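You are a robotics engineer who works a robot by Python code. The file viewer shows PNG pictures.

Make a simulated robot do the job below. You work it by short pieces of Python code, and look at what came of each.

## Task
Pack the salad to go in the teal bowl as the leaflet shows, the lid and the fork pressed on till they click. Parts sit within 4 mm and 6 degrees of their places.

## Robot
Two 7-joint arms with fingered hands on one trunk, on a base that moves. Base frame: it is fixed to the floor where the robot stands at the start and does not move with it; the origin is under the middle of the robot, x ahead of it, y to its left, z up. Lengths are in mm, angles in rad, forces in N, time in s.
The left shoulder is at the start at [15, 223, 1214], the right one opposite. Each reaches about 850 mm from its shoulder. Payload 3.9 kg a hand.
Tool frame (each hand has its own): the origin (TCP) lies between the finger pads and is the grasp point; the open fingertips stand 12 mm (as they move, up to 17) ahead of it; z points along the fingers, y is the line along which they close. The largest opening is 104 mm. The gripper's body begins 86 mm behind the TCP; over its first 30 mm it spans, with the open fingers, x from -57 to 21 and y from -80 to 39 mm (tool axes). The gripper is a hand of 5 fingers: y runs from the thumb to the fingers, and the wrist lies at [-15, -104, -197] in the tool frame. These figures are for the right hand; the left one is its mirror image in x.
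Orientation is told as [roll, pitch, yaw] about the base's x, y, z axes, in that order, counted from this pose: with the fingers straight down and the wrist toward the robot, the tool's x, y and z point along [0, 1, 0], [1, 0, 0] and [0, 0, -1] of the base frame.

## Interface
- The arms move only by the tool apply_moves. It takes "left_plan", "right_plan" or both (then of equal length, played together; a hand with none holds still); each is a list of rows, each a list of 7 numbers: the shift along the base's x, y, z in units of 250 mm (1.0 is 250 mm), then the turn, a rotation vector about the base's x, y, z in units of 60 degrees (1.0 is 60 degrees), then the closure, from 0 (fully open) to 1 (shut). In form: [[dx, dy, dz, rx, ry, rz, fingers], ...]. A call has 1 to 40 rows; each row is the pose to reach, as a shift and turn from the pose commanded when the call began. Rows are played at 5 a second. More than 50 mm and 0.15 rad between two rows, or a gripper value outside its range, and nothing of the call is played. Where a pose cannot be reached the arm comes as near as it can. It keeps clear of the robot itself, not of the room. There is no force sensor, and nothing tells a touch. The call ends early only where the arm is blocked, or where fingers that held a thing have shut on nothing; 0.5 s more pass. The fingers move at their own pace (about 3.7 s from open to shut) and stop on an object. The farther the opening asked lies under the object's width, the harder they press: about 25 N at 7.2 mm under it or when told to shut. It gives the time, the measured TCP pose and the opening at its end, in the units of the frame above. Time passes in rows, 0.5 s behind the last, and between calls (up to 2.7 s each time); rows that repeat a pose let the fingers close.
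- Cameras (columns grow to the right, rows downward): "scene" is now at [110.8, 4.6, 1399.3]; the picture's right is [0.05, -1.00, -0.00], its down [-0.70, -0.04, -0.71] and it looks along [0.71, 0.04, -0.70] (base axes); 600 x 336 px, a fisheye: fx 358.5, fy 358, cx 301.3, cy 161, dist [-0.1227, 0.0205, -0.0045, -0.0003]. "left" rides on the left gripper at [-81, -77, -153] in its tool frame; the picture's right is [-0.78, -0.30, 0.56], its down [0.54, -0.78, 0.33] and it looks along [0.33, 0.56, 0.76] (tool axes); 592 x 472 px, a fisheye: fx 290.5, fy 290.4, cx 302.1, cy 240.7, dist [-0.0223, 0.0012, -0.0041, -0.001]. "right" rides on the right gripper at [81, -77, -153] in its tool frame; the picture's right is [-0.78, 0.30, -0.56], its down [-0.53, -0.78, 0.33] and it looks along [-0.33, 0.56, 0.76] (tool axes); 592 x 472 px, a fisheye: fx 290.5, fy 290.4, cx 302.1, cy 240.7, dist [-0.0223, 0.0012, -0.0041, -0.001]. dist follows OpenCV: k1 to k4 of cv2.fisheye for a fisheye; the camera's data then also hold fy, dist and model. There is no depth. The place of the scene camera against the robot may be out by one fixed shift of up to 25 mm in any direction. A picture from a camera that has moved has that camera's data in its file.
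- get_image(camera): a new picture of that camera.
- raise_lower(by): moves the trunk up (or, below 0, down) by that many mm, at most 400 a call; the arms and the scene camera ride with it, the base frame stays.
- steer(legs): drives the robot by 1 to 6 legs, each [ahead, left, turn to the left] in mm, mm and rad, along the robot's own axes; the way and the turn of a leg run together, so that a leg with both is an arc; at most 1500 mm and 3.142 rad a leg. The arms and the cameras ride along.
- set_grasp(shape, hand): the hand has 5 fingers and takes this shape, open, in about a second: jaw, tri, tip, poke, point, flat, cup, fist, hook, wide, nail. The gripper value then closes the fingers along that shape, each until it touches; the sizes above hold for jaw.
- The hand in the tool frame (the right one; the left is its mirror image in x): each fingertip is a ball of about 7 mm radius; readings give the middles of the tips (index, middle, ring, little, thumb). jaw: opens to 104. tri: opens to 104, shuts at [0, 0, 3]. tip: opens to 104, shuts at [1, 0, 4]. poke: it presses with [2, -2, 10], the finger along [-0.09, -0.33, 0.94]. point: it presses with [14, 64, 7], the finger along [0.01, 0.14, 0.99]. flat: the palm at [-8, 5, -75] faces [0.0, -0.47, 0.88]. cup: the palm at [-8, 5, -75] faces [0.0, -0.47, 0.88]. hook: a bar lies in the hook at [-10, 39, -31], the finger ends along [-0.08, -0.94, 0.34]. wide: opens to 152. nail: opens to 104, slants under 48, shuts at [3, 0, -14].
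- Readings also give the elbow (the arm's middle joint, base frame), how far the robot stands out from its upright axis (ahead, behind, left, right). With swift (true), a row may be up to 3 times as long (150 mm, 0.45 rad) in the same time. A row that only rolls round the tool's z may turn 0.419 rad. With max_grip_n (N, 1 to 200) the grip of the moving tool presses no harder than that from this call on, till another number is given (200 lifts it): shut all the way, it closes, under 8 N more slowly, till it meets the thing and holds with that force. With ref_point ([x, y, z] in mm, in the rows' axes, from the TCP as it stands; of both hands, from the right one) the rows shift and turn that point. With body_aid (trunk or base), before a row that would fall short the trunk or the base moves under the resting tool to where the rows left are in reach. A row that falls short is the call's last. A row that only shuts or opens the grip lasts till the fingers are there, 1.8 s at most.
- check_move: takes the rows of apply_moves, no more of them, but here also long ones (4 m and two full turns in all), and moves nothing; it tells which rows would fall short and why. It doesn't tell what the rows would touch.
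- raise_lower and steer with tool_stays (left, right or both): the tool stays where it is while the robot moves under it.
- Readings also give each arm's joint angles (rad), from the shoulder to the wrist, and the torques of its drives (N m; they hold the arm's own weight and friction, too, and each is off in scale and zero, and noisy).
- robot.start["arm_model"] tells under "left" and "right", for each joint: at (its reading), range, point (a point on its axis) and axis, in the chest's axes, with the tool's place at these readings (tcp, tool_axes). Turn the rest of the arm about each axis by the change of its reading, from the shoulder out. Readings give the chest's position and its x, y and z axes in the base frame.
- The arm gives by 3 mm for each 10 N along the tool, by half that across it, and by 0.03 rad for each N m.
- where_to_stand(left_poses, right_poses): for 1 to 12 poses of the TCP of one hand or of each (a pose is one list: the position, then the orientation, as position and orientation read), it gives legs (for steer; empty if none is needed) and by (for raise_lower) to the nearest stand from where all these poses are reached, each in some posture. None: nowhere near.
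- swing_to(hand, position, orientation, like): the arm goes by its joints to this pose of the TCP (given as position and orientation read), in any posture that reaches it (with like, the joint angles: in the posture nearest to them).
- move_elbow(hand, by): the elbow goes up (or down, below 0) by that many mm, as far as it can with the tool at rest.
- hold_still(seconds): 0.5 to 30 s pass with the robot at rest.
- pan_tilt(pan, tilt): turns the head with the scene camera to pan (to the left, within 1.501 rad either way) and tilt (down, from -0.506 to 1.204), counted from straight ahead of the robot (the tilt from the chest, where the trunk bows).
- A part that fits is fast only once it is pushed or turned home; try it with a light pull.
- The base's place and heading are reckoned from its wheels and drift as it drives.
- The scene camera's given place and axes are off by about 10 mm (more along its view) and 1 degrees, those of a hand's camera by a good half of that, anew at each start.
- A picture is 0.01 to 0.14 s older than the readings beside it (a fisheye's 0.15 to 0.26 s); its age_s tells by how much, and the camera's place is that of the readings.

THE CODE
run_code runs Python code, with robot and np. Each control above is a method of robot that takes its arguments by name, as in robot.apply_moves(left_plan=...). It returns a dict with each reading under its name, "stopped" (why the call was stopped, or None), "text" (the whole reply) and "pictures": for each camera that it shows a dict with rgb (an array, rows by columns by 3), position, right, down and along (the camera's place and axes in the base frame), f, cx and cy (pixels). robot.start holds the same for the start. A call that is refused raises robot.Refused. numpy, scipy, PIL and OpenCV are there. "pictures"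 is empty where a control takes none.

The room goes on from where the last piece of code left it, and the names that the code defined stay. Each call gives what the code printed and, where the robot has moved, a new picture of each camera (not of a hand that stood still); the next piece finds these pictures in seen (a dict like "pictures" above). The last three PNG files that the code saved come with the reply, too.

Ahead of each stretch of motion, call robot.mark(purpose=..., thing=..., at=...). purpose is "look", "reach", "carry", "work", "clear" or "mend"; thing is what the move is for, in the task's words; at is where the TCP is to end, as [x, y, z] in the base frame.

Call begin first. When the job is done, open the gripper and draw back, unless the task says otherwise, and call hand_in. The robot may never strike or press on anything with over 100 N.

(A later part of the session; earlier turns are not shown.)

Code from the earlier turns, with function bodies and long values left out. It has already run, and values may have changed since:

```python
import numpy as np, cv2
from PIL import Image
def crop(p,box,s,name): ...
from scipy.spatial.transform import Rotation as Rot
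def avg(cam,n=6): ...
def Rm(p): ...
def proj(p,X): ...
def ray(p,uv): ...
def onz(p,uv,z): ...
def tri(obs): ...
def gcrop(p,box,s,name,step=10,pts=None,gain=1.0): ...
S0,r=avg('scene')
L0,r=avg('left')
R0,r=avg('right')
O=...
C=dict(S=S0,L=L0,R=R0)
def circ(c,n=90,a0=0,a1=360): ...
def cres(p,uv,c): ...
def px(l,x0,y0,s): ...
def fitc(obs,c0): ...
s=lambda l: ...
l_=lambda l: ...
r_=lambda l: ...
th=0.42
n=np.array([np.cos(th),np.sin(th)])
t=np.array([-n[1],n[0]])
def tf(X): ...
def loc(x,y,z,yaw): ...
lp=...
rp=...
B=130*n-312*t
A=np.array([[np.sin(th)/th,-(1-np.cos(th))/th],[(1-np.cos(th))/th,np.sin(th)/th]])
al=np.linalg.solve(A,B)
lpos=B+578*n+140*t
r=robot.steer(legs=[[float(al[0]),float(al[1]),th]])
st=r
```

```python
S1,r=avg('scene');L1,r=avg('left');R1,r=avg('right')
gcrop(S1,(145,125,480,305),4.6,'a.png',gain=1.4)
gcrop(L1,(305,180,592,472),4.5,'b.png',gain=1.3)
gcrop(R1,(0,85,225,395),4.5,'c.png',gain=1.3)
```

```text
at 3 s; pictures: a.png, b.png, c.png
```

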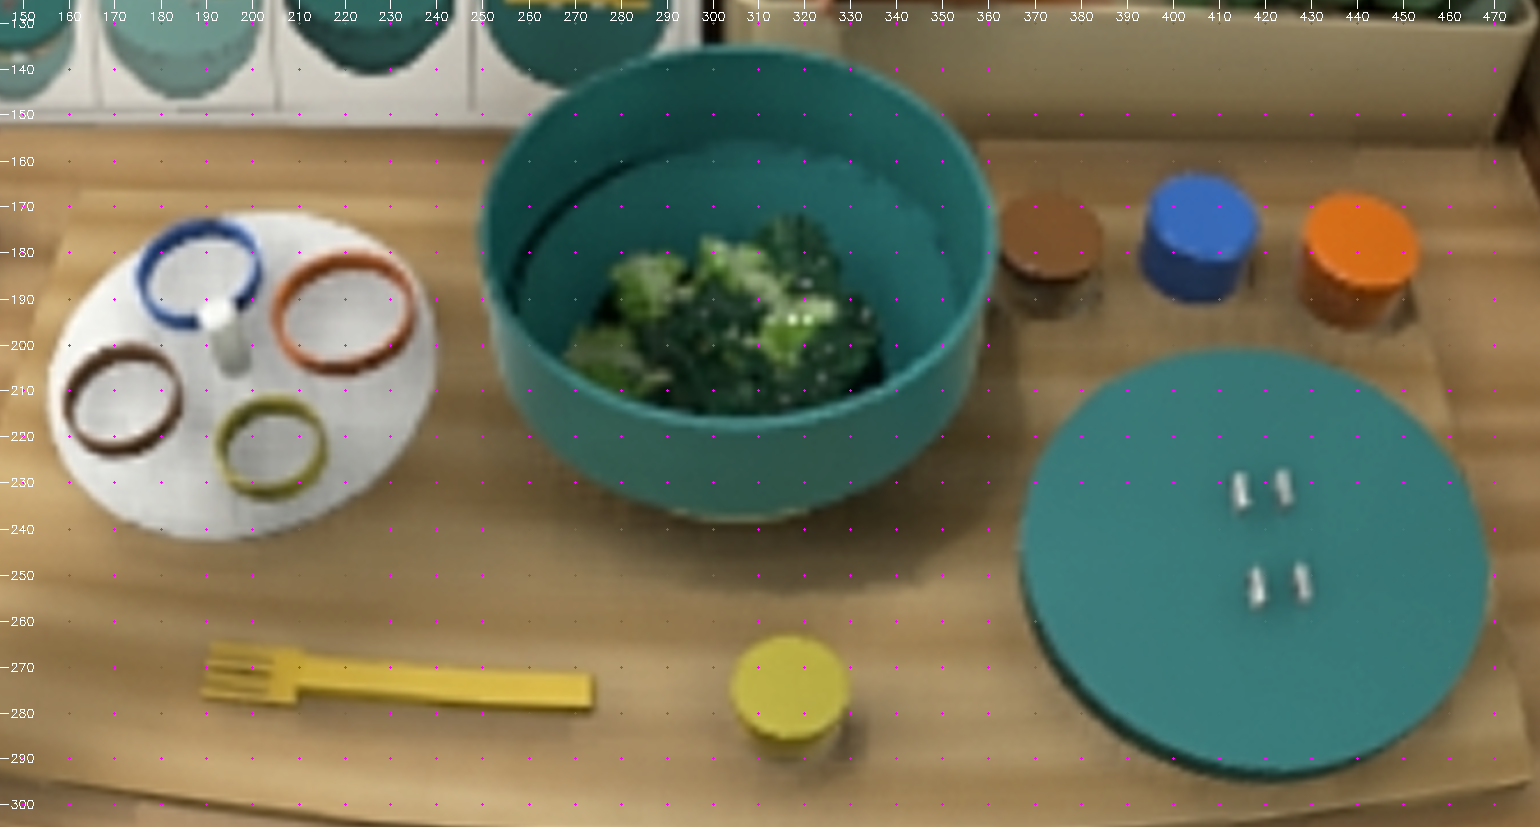

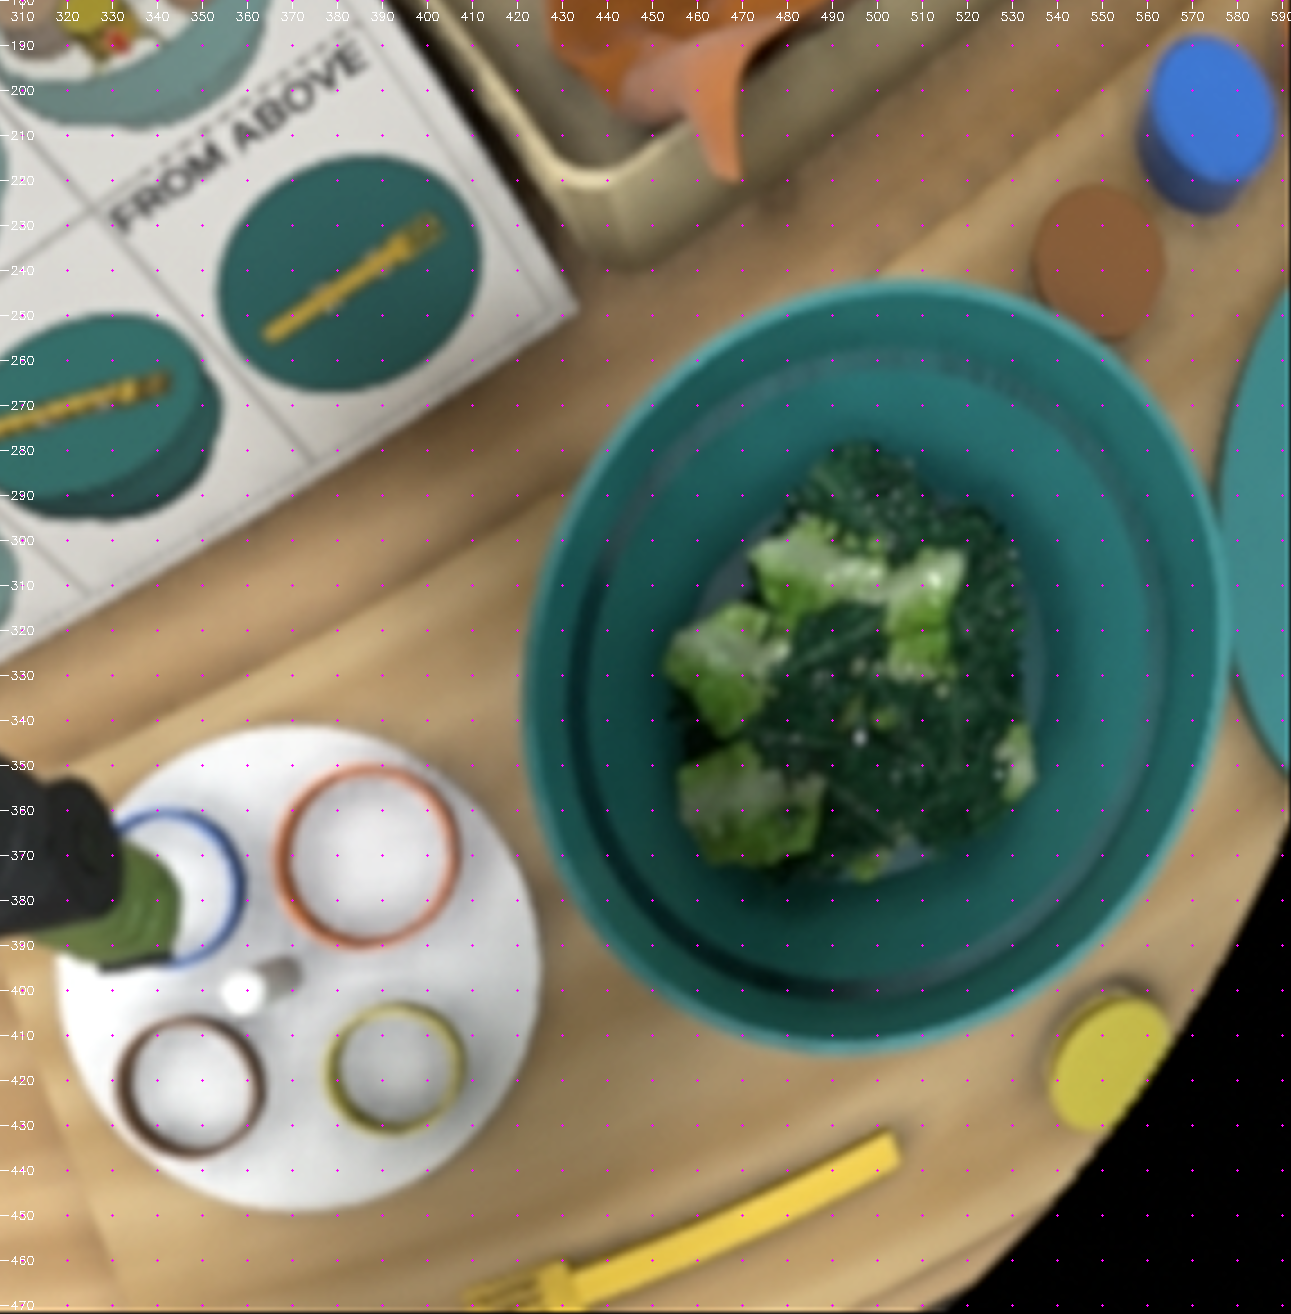

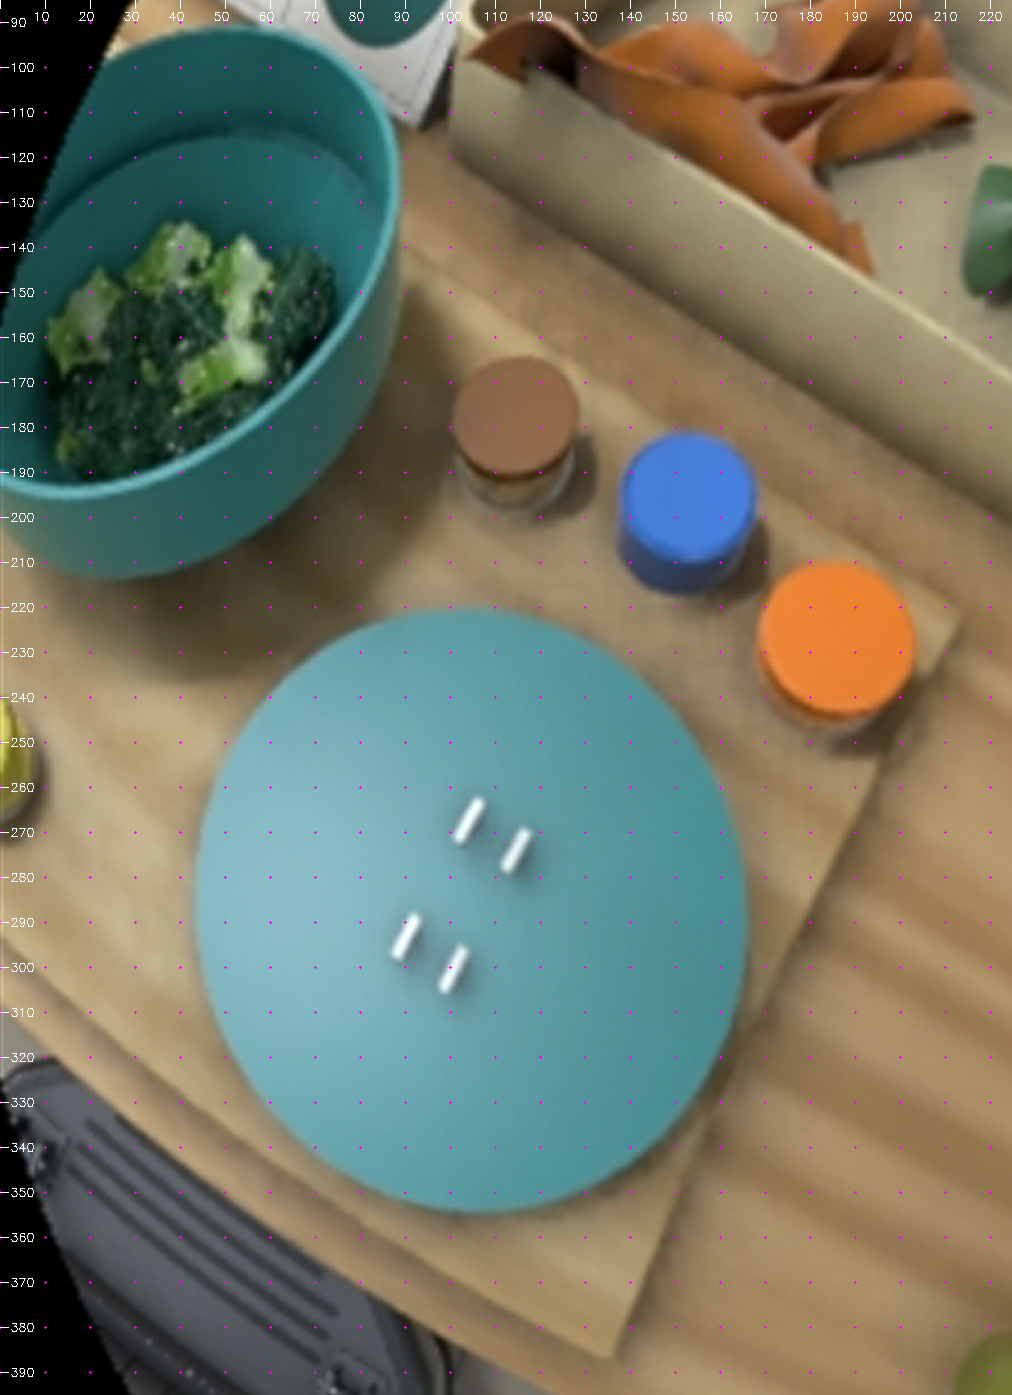

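```python
from scipy.ndimage import map_coordinates, gaussian_filter1d
from scipy.sparse import lil_matrix
PAR={};PRI={};VW={};OBS=[]
def par(k,v,sig=None):
    PAR[k]=np.array(v,float); PRI[k]=(PAR[k].copy(),np.array(sig if sig is not None else [50]*len(v),float))
par('cS',[0]*6,[.012]*3+[12,12,16]); par('cL',[0]*6,[.007]*3+[4,4,6]); par('cR',[0]*6,[.007]*3+[4,4,6]); par('b0',[0]*3,[10,10,.02])
def view(k,p,cam,ep=1,sig=(.002,.6)):
    VW[k]=dict(p=p,cam=cam,ep=ep); par('v'+k,[0]*6,[sig[0]]*3+[sig[1]]*3)
def cam(k,P=None):
    P=P or PAR; v=VW[k]; p=dict(v['p']); R=Rm(p); U,_,Vt=np.linalg.svd(R); R=U@Vt
    d=P['c'+v['cam']]+P['v'+k]
    pos=p['position']+d[3:]@R; R=Rot.from_rotvec(d[:3]).as_matrix().T@R
    if v['ep']==0:
        b=P['b0']; Z=Rot.from_rotvec([0,0,b[2]]).as_matrix(); pos=Z@pos+[b[0],b[1],0]; R=R@Z.T
    p['position']=pos; p['right'],p['down'],p['along']=R; return p
def ores(o,P,p):
    if o['t']=='p': return (proj(p,P[o['n']][:3])[0]-o['uv'])/o['s']
    if o['t']=='c': return cres(p,o['uv'],P[o['n']]+[0,0,0,o.get('dr',0)])/o['s']
    if o['t']=='f': return o['f'](P,p)
def solve(verbose=True,it=6):
    keys=list(PAR); off={};i=0
    for k in keys: off[k]=i;i+=len(PAR[k])
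    N=i
    for _ in range(it):
        H=np.zeros((N,N));g=np.zeros(N)
        for k in keys:
            m,sg=PRI[k]; sl=np.arange(off[k],off[k]+len(m)); H[sl,sl]+=1/sg**2; g[sl]+=(PAR[k]-m)/sg**2
        cams={}
        for v in VW:
            ks=['v'+v]+(['b0'] if VW[v]['ep']==0 else []); l=[]
            for k in ks:
                for j in range(len(PAR[k])):
                    P=dict(PAR);P[k]=PAR[k].copy();P[k][j]+=1e-5; l.append((k,j,cam(v,P)))
            cams[v]=(cam(v),l)
        for o in OBS:
            p0,l=cams[o['v']] if o['v'] else (None,[]); r0=ores(o,PAR,p0); J=[];ix=[]
            for k,j,p in l:
                d=(ores(o,PAR,p)-r0)/1e-5; J.append(d);ix.append(off[k]+j)
                if k[0]=='v': J.append(d);ix.append(off['c'+VW[o['v']]['cam']]+j)
            for k in ([o['n']] if isinstance(o['n'],str) else o['n']):
                for j in range(len(PAR[k])):
                    P=dict(PAR);P[k]=PAR[k].copy();P[k][j]+=1e-4; J.append((ores(o,P,p0)-r0)/1e-4);ix.append(off[k]+j)
            J=np.array(J).T; w=1/(1+(r0/2)**2)**(.5 if _<2 or o['t']=='p' else 1)*o.get('w',1)
            H[np.ix_(ix,ix)]+=J.T@(J*w[:,None]); g[ix]+=J.T@(w*r0); o['r']=r0
        dx=-np.linalg.solve(H,g)
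        for k in keys: PAR[k]=PAR[k]+dx[off[k]:off[k]+len(PAR[k])]
    global SD; sd=np.sqrt(np.diag(np.linalg.inv(H))); SD={k:sd[off[k]:off[k]+len(PAR[k])] for k in keys}
    if verbose:
        for k in (keys if verbose is True else verbose):
            f=np.array([1e3]*3+[1]*3) if k in('cS','cL','cR') or k[0]=='v' else 1
            if k[0]!='v' or verbose is not True: print(k,PAR[k]*f,'+-',SD[k]*f)
def pt(v,nm,uv,s=.5): OBS.append(dict(v=v,t='p',n=nm,uv=np.array(uv,float),s=s))
for k,p in dict(S0=S0,L0=L0,R0=R0,S1=S1,L1=L1,R1=R1).items(): view(k,p,k[0],int(k[1]))
rad=dict(yel=20,blu=22,ora=24,rO=27,rY=22,rB=25,rN=23)
for k,o in O.items():
    X,e=tri([(C[c],uv) for c,uv in o.items()]); par(k,list(X)+([rad[k]] if k in rad else []))
    for c,uv in o.items(): pt(c+'0',k,uv,.7 if k[0] in 'fk' else .5)
par('brn',[781,-108,925,22]); pt('R0','brn',(192.8,102.4))
for k,q in dict(knob=(219,314),yel=(790,687),blu=(1202,216),ora=(1361,240),brn=(1050,236),c1=(1241,489),c2=(1284,486),c3=(1257,585),c4=(1302,581),fend=(592,691),fneck=(301,675),rO=(344,313),rY=(272,448),rB=(199,274),rN=(123,400)).items(): pt('S1',k,px(q,145,125,4.6))
for k,q in dict(knob=(241,992),blu=(1212,108),brn=(1099,261),yel=(1110,1064),fend=(895,1146),fneck=(576,1290),rO=(367,857),rY=(396,1068),rN=(191,1086)).items(): pt('L1',k,px(q,305,180,4.5))
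for k,q in dict(blu=(689,496),ora=(837,636),brn=(516,414),c1=(469,820),c2=(516,850),c3=(406,936),c4=(454,969)).items(): pt('R1',k,px(q,0,85,4.5))
par('brdFR',[639,-364,888]); pt('R1','brdFR',px((613,1358),0,85,4.5),.7); pt('S0','brdFR',px((1485,467),180,70,5),.8); pt('R0','brdFR',px((1316,1046),0,30,5),.8); pt('S1','brdFR',px((1531,782),145,125,4.6),.8)
par('lfBR',[830,65,880]); pt('L0','lfBR',px((273,538),310,50,4),.7); pt('L1','lfBR',px((580,308),305,180,4.5),.7); pt('R1','lfBR',px((419,129),0,85,4.5),.8)
solve()
print([(o['v'],o['n'],np.round(o['r']*o['s'],1)) for o in OBS if np.abs(o['r']).max()>1.2])
```

```text
cS [ -5.2    5.88   7.34  -8.45  -5.94 -16.51] +- [4.93 5.3  4.98 4.21 4.37 5.3 ]
cL [-5.26 -4.21 -3.95  1.    1.44  0.66] +- [4.39 5.08 4.4  3.36 2.99 3.98]
cR [ 1.23  3.1   3.99  0.11 -0.83  0.14] +- [4.76 4.96 4.6  3.33 3.31 3.82]
b0 [ 7.73  2.73 -0.01] +- [3.57 2.58 0.  ]
knob [609.29 173.74 923.19] +- [3.67 5.56 6.78]
yel [564.72 -99.21 919.86  20.  ] +- [ 3.53  3.4   6.52 50.  ]
blu [ 837.97 -171.81  919.44   22.  ] +- [ 4.27  3.37  6.66 50.  ]
ora [ 853.4  -243.76  921.28   24.  ] +- [ 4.51  3.59  6.75 50.  ]
c1 [ 714.48 -222.9   907.72] +- [3.55 3.43 6.72]
c2 [ 722.37 -239.81  907.69] +- [3.58 3.5  6.74]
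c3 [ 675.44 -240.77  907.03] +- [3.46 3.5  6.71]
c4 [ 683.14 -257.9   906.82] +- [3.48 3.58 6.72]
fend [544.   -33.62 895.6 ] +- [3.69 3.75 6.87]
rO [651.54 142.82 896.42  27.  ] +- [ 3.62  5.24  7.07 50.  ]
rY [579.24 130.94 895.71  22.  ] +- [ 3.71  5.1   7.01 50.  ]
rB [639.64 214.72 896.74  25.  ] +- [ 3.95  6.14  7.43 50.  ]
rN [567.6  203.22 895.57  23.  ] +- [ 3.89  5.92  7.12 50.  ]
fneck [499.35  63.83 895.33] +- [4.05 4.5  6.94]
brn [ 798.49 -112.68  920.08   22.  ] +- [ 3.96  3.38  6.65 50.  ]
brdFR [ 643.78 -380.7   882.73] +- [3.73 4.6  7.22]
lfBR [830.36  64.49 880.7 ] +- [4.56 4.59 7.67]
[('S0', 'knob', array([-0.9, -1.2])), ('R0', 'brdFR', array([-0.1,  1.2])), ('S1', 'brdFR', array([ 0., -1.]))]
at 3 s; pictures: none, as the robot has not moved
```

```python
def sample(img,uv): return np.stack([map_coordinates(img[...,c].astype(float),[uv[...,1],uv[...,0]],order=1,mode='nearest') for c in range(3)],-1)
def find(img,q,nr,mode,w,thr=25):
    s=np.arange(-w-2,w+2.01,.25); prof=sample(img,q[:,None,:]+s[None,:,None]*nr[:,None,:]); out=[];ok=[];col=[]
    for i in range(len(q)):
        if mode=='edge': g=np.linalg.norm(gaussian_filter1d(prof[i],3,axis=0,order=1),axis=1)*12
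        else:
            g=gaussian_filter1d(prof[i].mean(1),4,order=2)*60*(1 if mode=='dark' else -1)
        j=8+np.argmax(g[8:-8]); good=8<j<len(s)-9 and g[j]>thr
        d=0.5*(g[j-1]-g[j+1])/(g[j-1]-2*g[j]+g[j+1]-1e-9) if good else 0
        out.append(q[i]+(s[j]+d*.25)*nr[i]); ok.append(good); col.append([prof[i,j-8],prof[i,j+8]])
    return np.array(out),np.array(ok),np.array(col)
MASK={}
def inimg(v,p,q):
    h,w=p['rgb'].shape[:2]; ok=(q[:,0]>3)&(q[:,0]<w-4)&(q[:,1]>3)&(q[:,1]<h-4)
    if VW[v]['cam']!='S': ok&=np.hypot(q[:,0]-p['cx'],q[:,1]-p['cy'])<305
    for poly in MASK.get(v,[]):
        ok&=np.array([cv2.pointPolygonTest(np.array(poly,np.float32),(float(a),float(b)),True)<-2 for a,b in q])
    return ok
def ext(v,nm,mode='edge',w=2,side=None,ang=None,dr=0,s=.35,thr=25,neff=12,add=True):
    p=cam(v); c=PAR[nm]+[0,0,0,dr]; q=proj(p,circ(c,36)); N=int(np.clip(np.linalg.norm(np.diff(q,axis=0),axis=1).sum()/3,24,150))
    X=circ(c,N); q=proj(p,X); tt=proj(p,circ(c,N,.5,360.5))-q; nr=np.c_[tt[:,1],-tt[:,0]]; nr/=np.linalg.norm(nr,axis=1)[:,None]
    nr*=np.sign(np.sum(nr*(proj(p,circ(c+[0,0,0,1],N))-q),1))[:,None]
    ok=inimg(v,p,q); rd=(X-c[:3])/c[3]; vd=p['position']-X; f=np.sum(rd*vd,1)/np.linalg.norm(vd,axis=1)
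    if side=='far': ok&=f<-0.0
    if side=='near': ok&=f>0.12
    if ang is not None:
        a=np.arange(N)*360/N; ok&=np.any([((a-a0)%360)<=((a1-a0)%360) for a0,a1 in ang],0)
    if ok.sum()<3: return
    uv,g,col=find(p['rgb'],q[ok],nr[ok],mode,w,thr); uv=uv[g]
    OBS[:]=[o for o in OBS if not(o['v']==v and o['n']==nm and (o['t']=='p' or o.get('side')==side))]
    if len(uv)>3 and add: OBS.append(dict(v=v,t='c',n=nm,uv=uv,s=s,dr=dr,side=side,w=min(1,neff/len(uv))))
    return uv
def show(v,box,s,name,circles=(),pts=(),gain=1.3,obs=True,step=10):
    p=cam(v); im=gcrop(p,box,s,None,gain=gain,step=step); T=lambda q:(int(round((q[0]-box[0])*s)),int(round((q[1]-box[1])*s)))
    for c in circles:
        for q in proj(p,circ(PAR[c] if isinstance(c,str) else c,120)): cv2.circle(im,T(q),1,(255,0,0),-1)
    for X in pts: cv2.drawMarker(im,T(proj(p,PAR[X][:3] if isinstance(X,str) else X)[0]),(255,0,0),0,9,1)
    if obs:
        for o in OBS:
            if o['v']==v and 'uv' in o:
                for q in np.atleast_2d(o['uv']): cv2.circle(im,T(q),2,(0,255,0),-1)
    Image.fromarray(im).save(name)
par('bowl',[695,-20,987,93]);par('lid',[699,-240,899,96]);par('tray',[610,173,890,87])
c0=lambda v,l,b:(cam(v),px(l,*b))
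for k,ob in dict(bowl=[c0('S1',[(479,240),(740,43),(998,235),(740,432)],(145,125,4.6)),c0('L1',[(522,700),(900,278),(1232,620),(850,1055)],(305,180,4.5)),c0('R0',[(390,275),(660,88),(906,255),(620,439)],(0,30,5))],
  lid=[c0('S1',[(1019,555),(1250,347),(1489,570),(1260,772)],(145,125,4.6)),c0('R1',[(194,905),(465,608),(748,920),(480,1214)],(0,85,4.5))],
  tray=[c0('S1',[(48,400),(270,211),(437,350),(220,541)],(145,125,4.6)),c0('L1',[(300,724),(542,970),(300,1211),(58,1000)],(305,180,4.5))]).items():
    x,e=fitc(ob,PAR[k]); PAR[k]=x; print(k,x,e)
for rep in range(2):
    for v in VW:
        ext(v,'bowl',side='far'); ext(v,'bowl','bright',side='near',dr=-1.5,thr=8,s=.5); ext(v,'lid',side='far'); ext(v,'tray',side=None if v[0]=='L' else 'far')
    for k,vs in dict(yel='S0 S1 L0 R0',blu='S0 S1 L0 L1 R0 R1',ora='S0 S1 L0 R0 R1',brn='S1 L1 R0 R1').items():
        for v in vs.split(): ext(v,k,neff=6)
    for k,vs in dict(rO='S0 S1 L0 L1 R0',rY='S0 S1 L0 L1 R0',rB='S0 S1 L0',rN='S0 S1 L0 L1').items():
        for v in vs.split(): ext(v,k,'dark',w=2.5,neff=6,thr=10)
    solve(rep==1)
show('S1',(145,125,480,305),4.6,'a.png',['bowl','lid','tray','yel','blu','ora','brn','rO','rY','rB','rN'])
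show('L1',(305,180,592,472),4,'b.png',['bowl','lid','tray','yel','blu','ora','brn','rO','rY','rB','rN'])
print([(o['v'],o['n'],round(float(np.median(np.abs(o['r']))*o['s']),2)) for o in OBS if o['t']=='c'])
```

```text
bowl [692.49 -19.58 991.73  92.31] 0.4059884252625203
lid [ 698.66 -240.4   900.07   98.03] 0.2264414394827103
tray [609.49 173.05 890.95  87.86] 0.2595320590977097
cS [  0.42   2.76   9.46  -7.51  -4.92 -16.03] +- [2.36 3.8  3.68 3.58 3.46 5.1 ]
cL [ -2.18 -11.22  -3.07   1.24   1.38  -0.79] +- [3.29 2.91 3.76 3.28 2.84 3.83]
cR [ 5.25  2.41  7.68 -0.4  -1.    1.09] +- [3.24 2.86 3.74 3.24 3.18 3.67]
b0 [ 7.51  2.61 -0.01] +- [3.3  2.23 0.  ]
knob [610.31 175.16 926.09] +- [3.46 5.21 6.19]
yel [565.94 -97.37 921.63  19.48] +- [3.29 3.04 6.11 0.28]
blu [ 838.57 -169.96  922.23   24.9 ] +- [3.99 3.   6.13 0.35]
ora [ 854.92 -241.64  923.35   27.45] +- [4.16 3.19 6.14 0.39]
c1 [ 715.85 -220.66  909.11] +- [3.33 3.03 6.32]
c2 [ 723.69 -237.52  909.08] +- [3.37 3.1  6.32]
c3 [ 676.9  -238.49  908.17] +- [3.24 3.09 6.32]
c4 [ 684.58 -255.57  907.95] +- [3.26 3.17 6.33]
fend [545.5  -31.63 897.17] +- [3.44 3.4  6.45]
rO [652.69 144.63 898.42  29.23] +- [3.35 4.85 6.38 0.4 ]
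rY [580.66 132.81 896.95  21.33] +- [3.44 4.74 6.39 0.31]
rB [640.88 216.79 898.81  27.16] +- [3.52 5.63 6.43 0.4 ]
rN [568.7  205.11 898.17  25.33] +- [3.61 5.5  6.4  0.35]
fneck [500.84  65.57 897.18] +- [3.77 4.18 6.46]
brn [ 799.64 -110.52  922.88   23.49] +- [3.69 3.02 6.12 0.33]
brdFR [ 645.5  -377.81  883.38] +- [3.47 4.12 6.82]
lfBR [831.46  66.51 883.5 ] +- [4.26 4.26 7.  ]
bowl [693.61 -17.67 992.35  91.56] +- [3.18 3.39 5.36 1.16]
lid [ 700.35 -237.84  902.88   96.8 ] +- [3.25 3.08 6.34 1.26]
tray [610.7  174.63 895.67  86.97] +- [3.44 5.17 6.42 1.13]
[('S0', 'bowl', 0.31), ('S0', 'bowl', 0.21), ('S0', 'lid', 0.15), ('S0', 'tray', 0.23), ('L0', 'bowl', 1.13), ('L0', 'bowl', 0.13), ('L0', 'lid', 0.06), ('L0', 'tray', 0.12), ('R0', 'bowl', 0.44), ('R0', 'bowl', 0.15), ('R0', 'lid', 0.09), ('R0', 'tray', 0.1), ('S1', 'bowl', 0.64), ('S1', 'bowl', 0.09), ('S1', 'lid', 0.1), ('S1', 'tray', 0.13), ('L1', 'bowl', 0.41), ('L1', 'tray', 0.1), ('R1', 'bowl', 0.52), ('R1', 'bowl', 0.11), ('R1', 'lid', 0.09), ('S0', 'yel', 0.19), ('S1', 'yel', 0.14), ('L0', 'yel', 0.12), ('R0', 'yel', 0.1), ('S0', 'blu', 0.24), ('S1', 'blu', 0.21), ('L0', 'blu', 0.1), ('L1', 'blu', 0.21), ('R0', 'blu', 0.18), ('R1', 'blu', 0.13), ('S0', 'ora', 0.13), ('S1', 'ora', 0.15), ('L0', 'ora', 0.16), ('R0', 'ora', 0.2), ('R1', 'ora', 0.11), ('S1', 'brn', 0.14), ('L1', 'brn', 0.26), ('R0', 'brn', 0.08), ('R1', 'brn', 0.17), ('S0', 'rO', 0.11), ('S1', 'rO', 0.11), ('L0', 'rO', 0.2), ('L1', 'rO', 0.22), ('R0', 'rO', 0.22), ('S0', 'rY', 0.13), ('S1', 'rY', 0.13), ('L0', 'rY', 0.39), ('L1', 'rY', 0.23), ('R0', 'rY', 0.15), ('S0', 'rB', 0.12), ('S1', 'rB', 0.14), ('L0', 'rB', 0.1), ('S0', 'rN', 0.12), ('S1', 'rN', 0.12), ('L0', 'rN', 0.11), ('L1', 'rN', 0.09)]
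at 3 s; pictures: a.png, b.png
```

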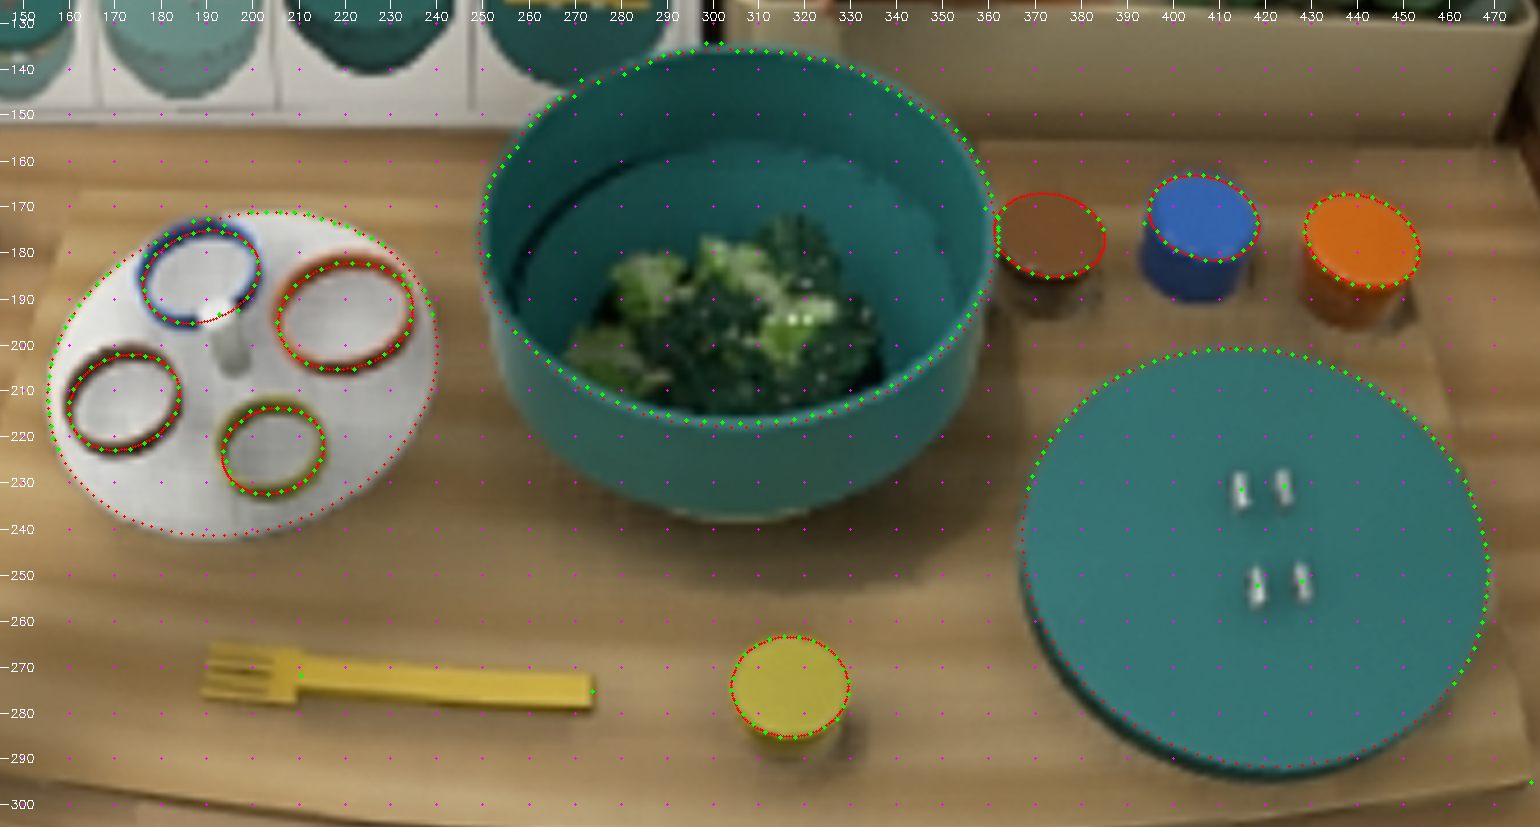

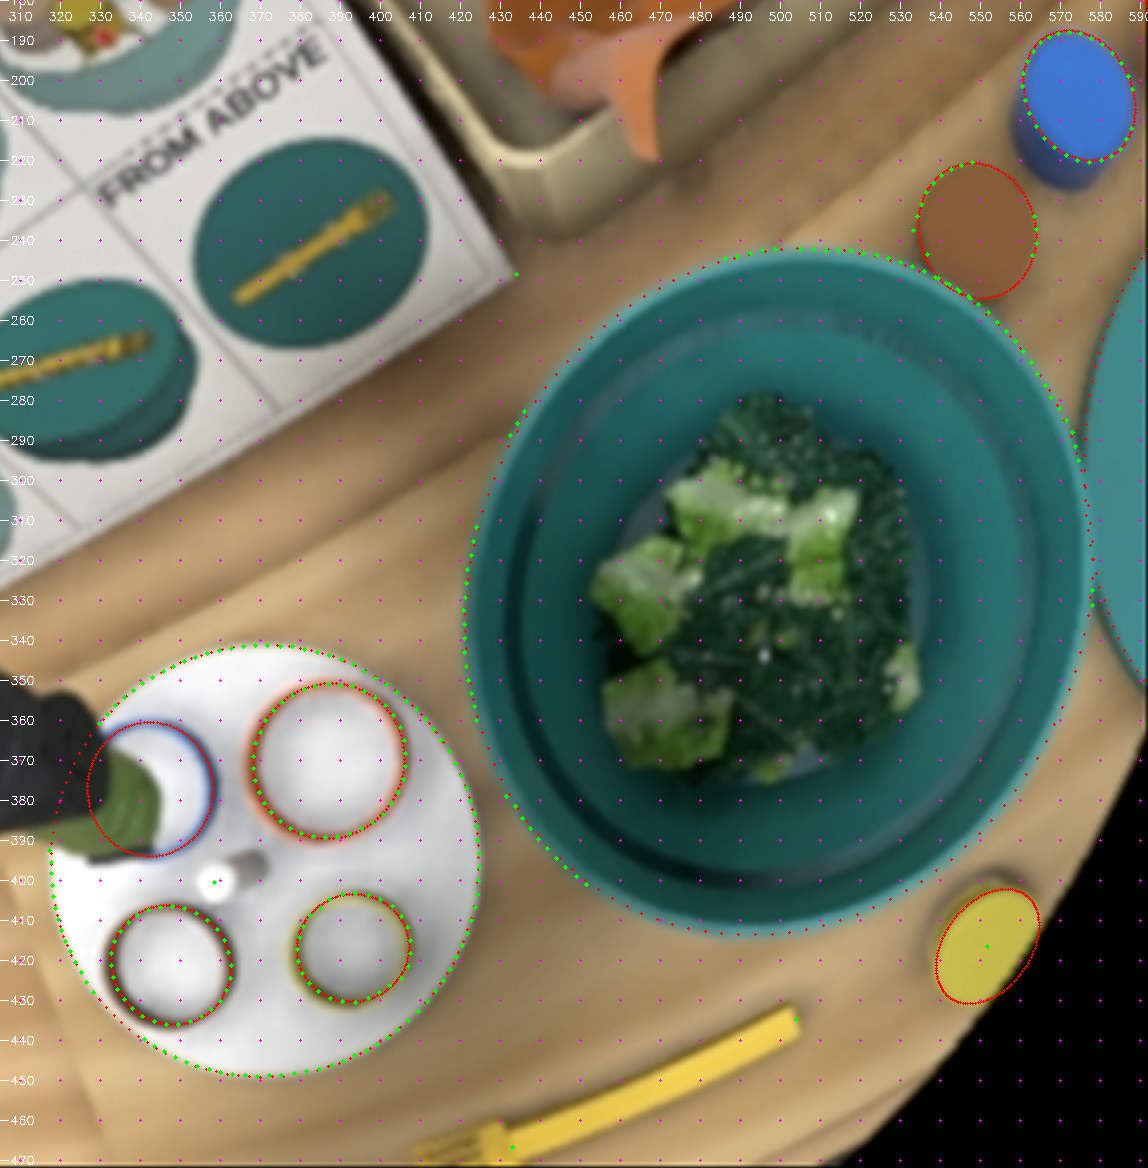

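```python
RT0=np.array([[0,1,0],[1,0,0],[0,0,-1.]]).T
HD=np.radians(24.6)
def Rof(o): return Rot.from_euler('xyz',o)
def tool(h,s=None):
    s=s or st; return np.array(s[h+'_position'],float),Rof(s[h+'_orientation']).as_matrix()@RT0
CMD={h:[np.array(st[h+'_position'],float),Rof([0,0,.4025]),0.] for h in('left','right')}
def path(h,wps,n=None,v=38,w=.12,smooth=True):
    # wps: (pos, yaw or Rot, closure); corners rounded, eased ends
    P=[CMD[h][0]]+[np.array(a[0],float) for a in wps]; Rr=[CMD[h][1]]+[a[1] if isinstance(a[1],Rot) else Rof([0,0,a[1]]) for a in wps]; G=[CMD[h][2]]+[a[2] for a in wps]
    E=np.unwrap(np.array([r.as_euler('xyz') for r in Rr]),axis=0)
    d=[max(np.linalg.norm(P[i+1]-P[i])/(wps[i][3] if len(wps[i])>3 else v),np.linalg.norm(E[i+1]-E[i])/w,.3) for i in range(len(wps))]
    s=np.r_[0,np.cumsum(d)]; Y=np.c_[np.array(P),E,G]
    if n is None: n=int(np.ceil(s[-1]+(1.5 if s[-1]>1 else 0)))
    vel=np.minimum(1,np.minimum(np.arange(n)+1,n-np.arange(n))/2.5); u=np.cumsum(vel)/vel.sum()*s[-1]
    f=lambda x:np.array([np.interp(x,s,Y[:,j]) for j in range(7)]).T
    out=[]
    for x in u:
        r=min(1.2,x,s[-1]-x) if smooth else 0; y=f(x+np.linspace(-r,r,9)).mean(0); out.append((y[:3],Rof(y[3:6]),float(np.clip(y[6],0,1))))
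    return out
def rows(h,pl): return [[float(x) for x in list((p-CMD[h][0])/250)+list((r*CMD[h][1].inv()).as_rotvec()/np.radians(60))+[g]] for p,r,g in pl]
def brief(r,hs=('left','right')):
    print('t',r['time'],'stopped:',r['stopped'])
    for h in hs: print(h,r[h+'_position'],r[h+'_orientation'],'w',r[h+'_gripper_width'],'cmd',CMD[h][0],'\n  tips',r[h+'_fingertips'],'\n  q',r[h+'_joint angles'],'tau',r[h+'_joint torques'],'elbow',r[h+'_elbow'])
    print('chest',r['chest position'])
def play(L=None,R=None,**kw):
    global st
    a={}
    if L: a['left_plan']=rows('left',L)
    if R: a['right_plan']=rows('right',R)
    r=robot.apply_moves(**a,**kw); st=r
    for h,pl in(('left',L),('right',R)):
        if pl:
            CMD[h]=list(pl[-1])
            if r['stopped']: CMD[h]=[np.array(r[h+'_position'],float),Rof(r[h+'_orientation']),pl[-1][2]]
    brief(r,[h for h,pl in(('left',L),('right',R)) if pl])
    t=r['text']; 
    if not t.startswith('time'): print(t[:t.find('time:')])
    return r
def check(L=None,R=None):
    a={}
    if L: a['left_plan']=rows('left',L)
    if R: a['right_plan']=rows('right',R)
    print(robot.check_move(**a)['text'])
def mark(p,t,at): robot.mark(purpose=p,thing=t,at=[float(x) for x in at])
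G=lambda w:1-w/104
mark('reach','tray',[610,175,990])
st=robot.set_grasp(shape='tri',hand='left'); brief(st,['left'])
pl=path('left',[([610,175,990],HD-np.radians(15),G(50))]); print(len(pl)); check(L=pl)
```

```text
t 3.8 stopped: None
left [720.7, 116.2, 1160.6] [0.004, 0.003, 0.403] w 102.1 cmd [ 720.7  116.2 1160.8] 
  tips [[-7.6, 57.4, 3.0], [10.0, 58.1, 3.1], [24.5, -8.3, -51.2], [35.7, -8.7, -56.2], [-0.5, -58.9, 2.2]] 
  q [1.431, 0.426, -0.84, 1.513, 0.82, -1.78, 0.731] tau [19.36, -0.28, 5.46, 0.42, -0.5, 0.62, -0.05] elbow [399.1, 200.6, 1179.3]
chest [219.6, -248.3, 1213.2]
8
every row is in reach
left fingertips at the last pose, as now bent (base frame): [[667.0, 177.0, 987.0], [665.0, 194.0, 986.0], [596.0, 199.0, 1041.0], [593.0, 210.0, 1046.0], [550.0, 166.0, 988.0]]
at 4 s; pictures: scene
```

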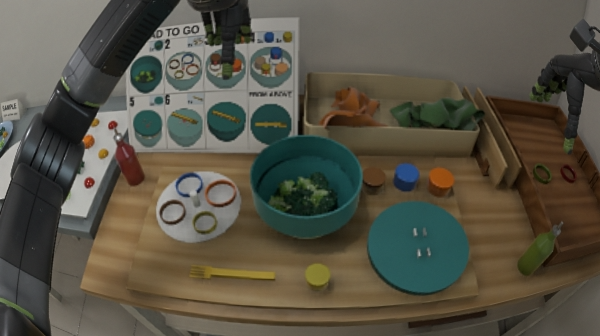

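```python
pl=path('left',[([610,175,975],HD-np.radians(15),G(44))],v=32)
mark('reach','tray',[610,175,975])
r=play(L=pl)
ST={}
def snap(k,n=6,**kw):
    p,_=avg(dict(S='scene',L='left',R='right')[k[0]],n); view(k,p,k[0],**kw); ST[k]=st; return p
snap('L2');snap('S2')
show('L2',(180,130,592,472),3.5,'a.png',['bowl','tray','rO','rY','rB','rN'],['knob']+list(tool('left')[0]+np.array(st['left_fingertips'])@tool('left')[1].T))
show('S2',(100,10,380,260),5,'b.png',['bowl','tray'],['knob']+list(tool('left')[0]+np.array(st['left_fingertips'])@tool('left')[1].T))
```

```text
t 6.7 stopped: None
left [608.1, 176.7, 974.8] [0.003, 0.002, 0.171] w 43.8 cmd [610. 175. 975.] 
  tips [[-8.9, 28.7, 4.3], [8.6, 29.1, 4.4], [24.7, -8.1, -55.1], [35.9, -7.7, -62.1], [0.1, -30.1, 2.7]] 
  q [0.869, 0.899, -0.764, 1.927, 0.89, -1.344, 0.546] tau [13.99, 5.48, 7.03, 1.46, -0.32, 0.64, 0.02] elbow [231.5, 268.2, 1083.2]
chest [218.5, -250.0, 1213.9]
at 7 s; pictures: scene, left, a.png, b.png
```

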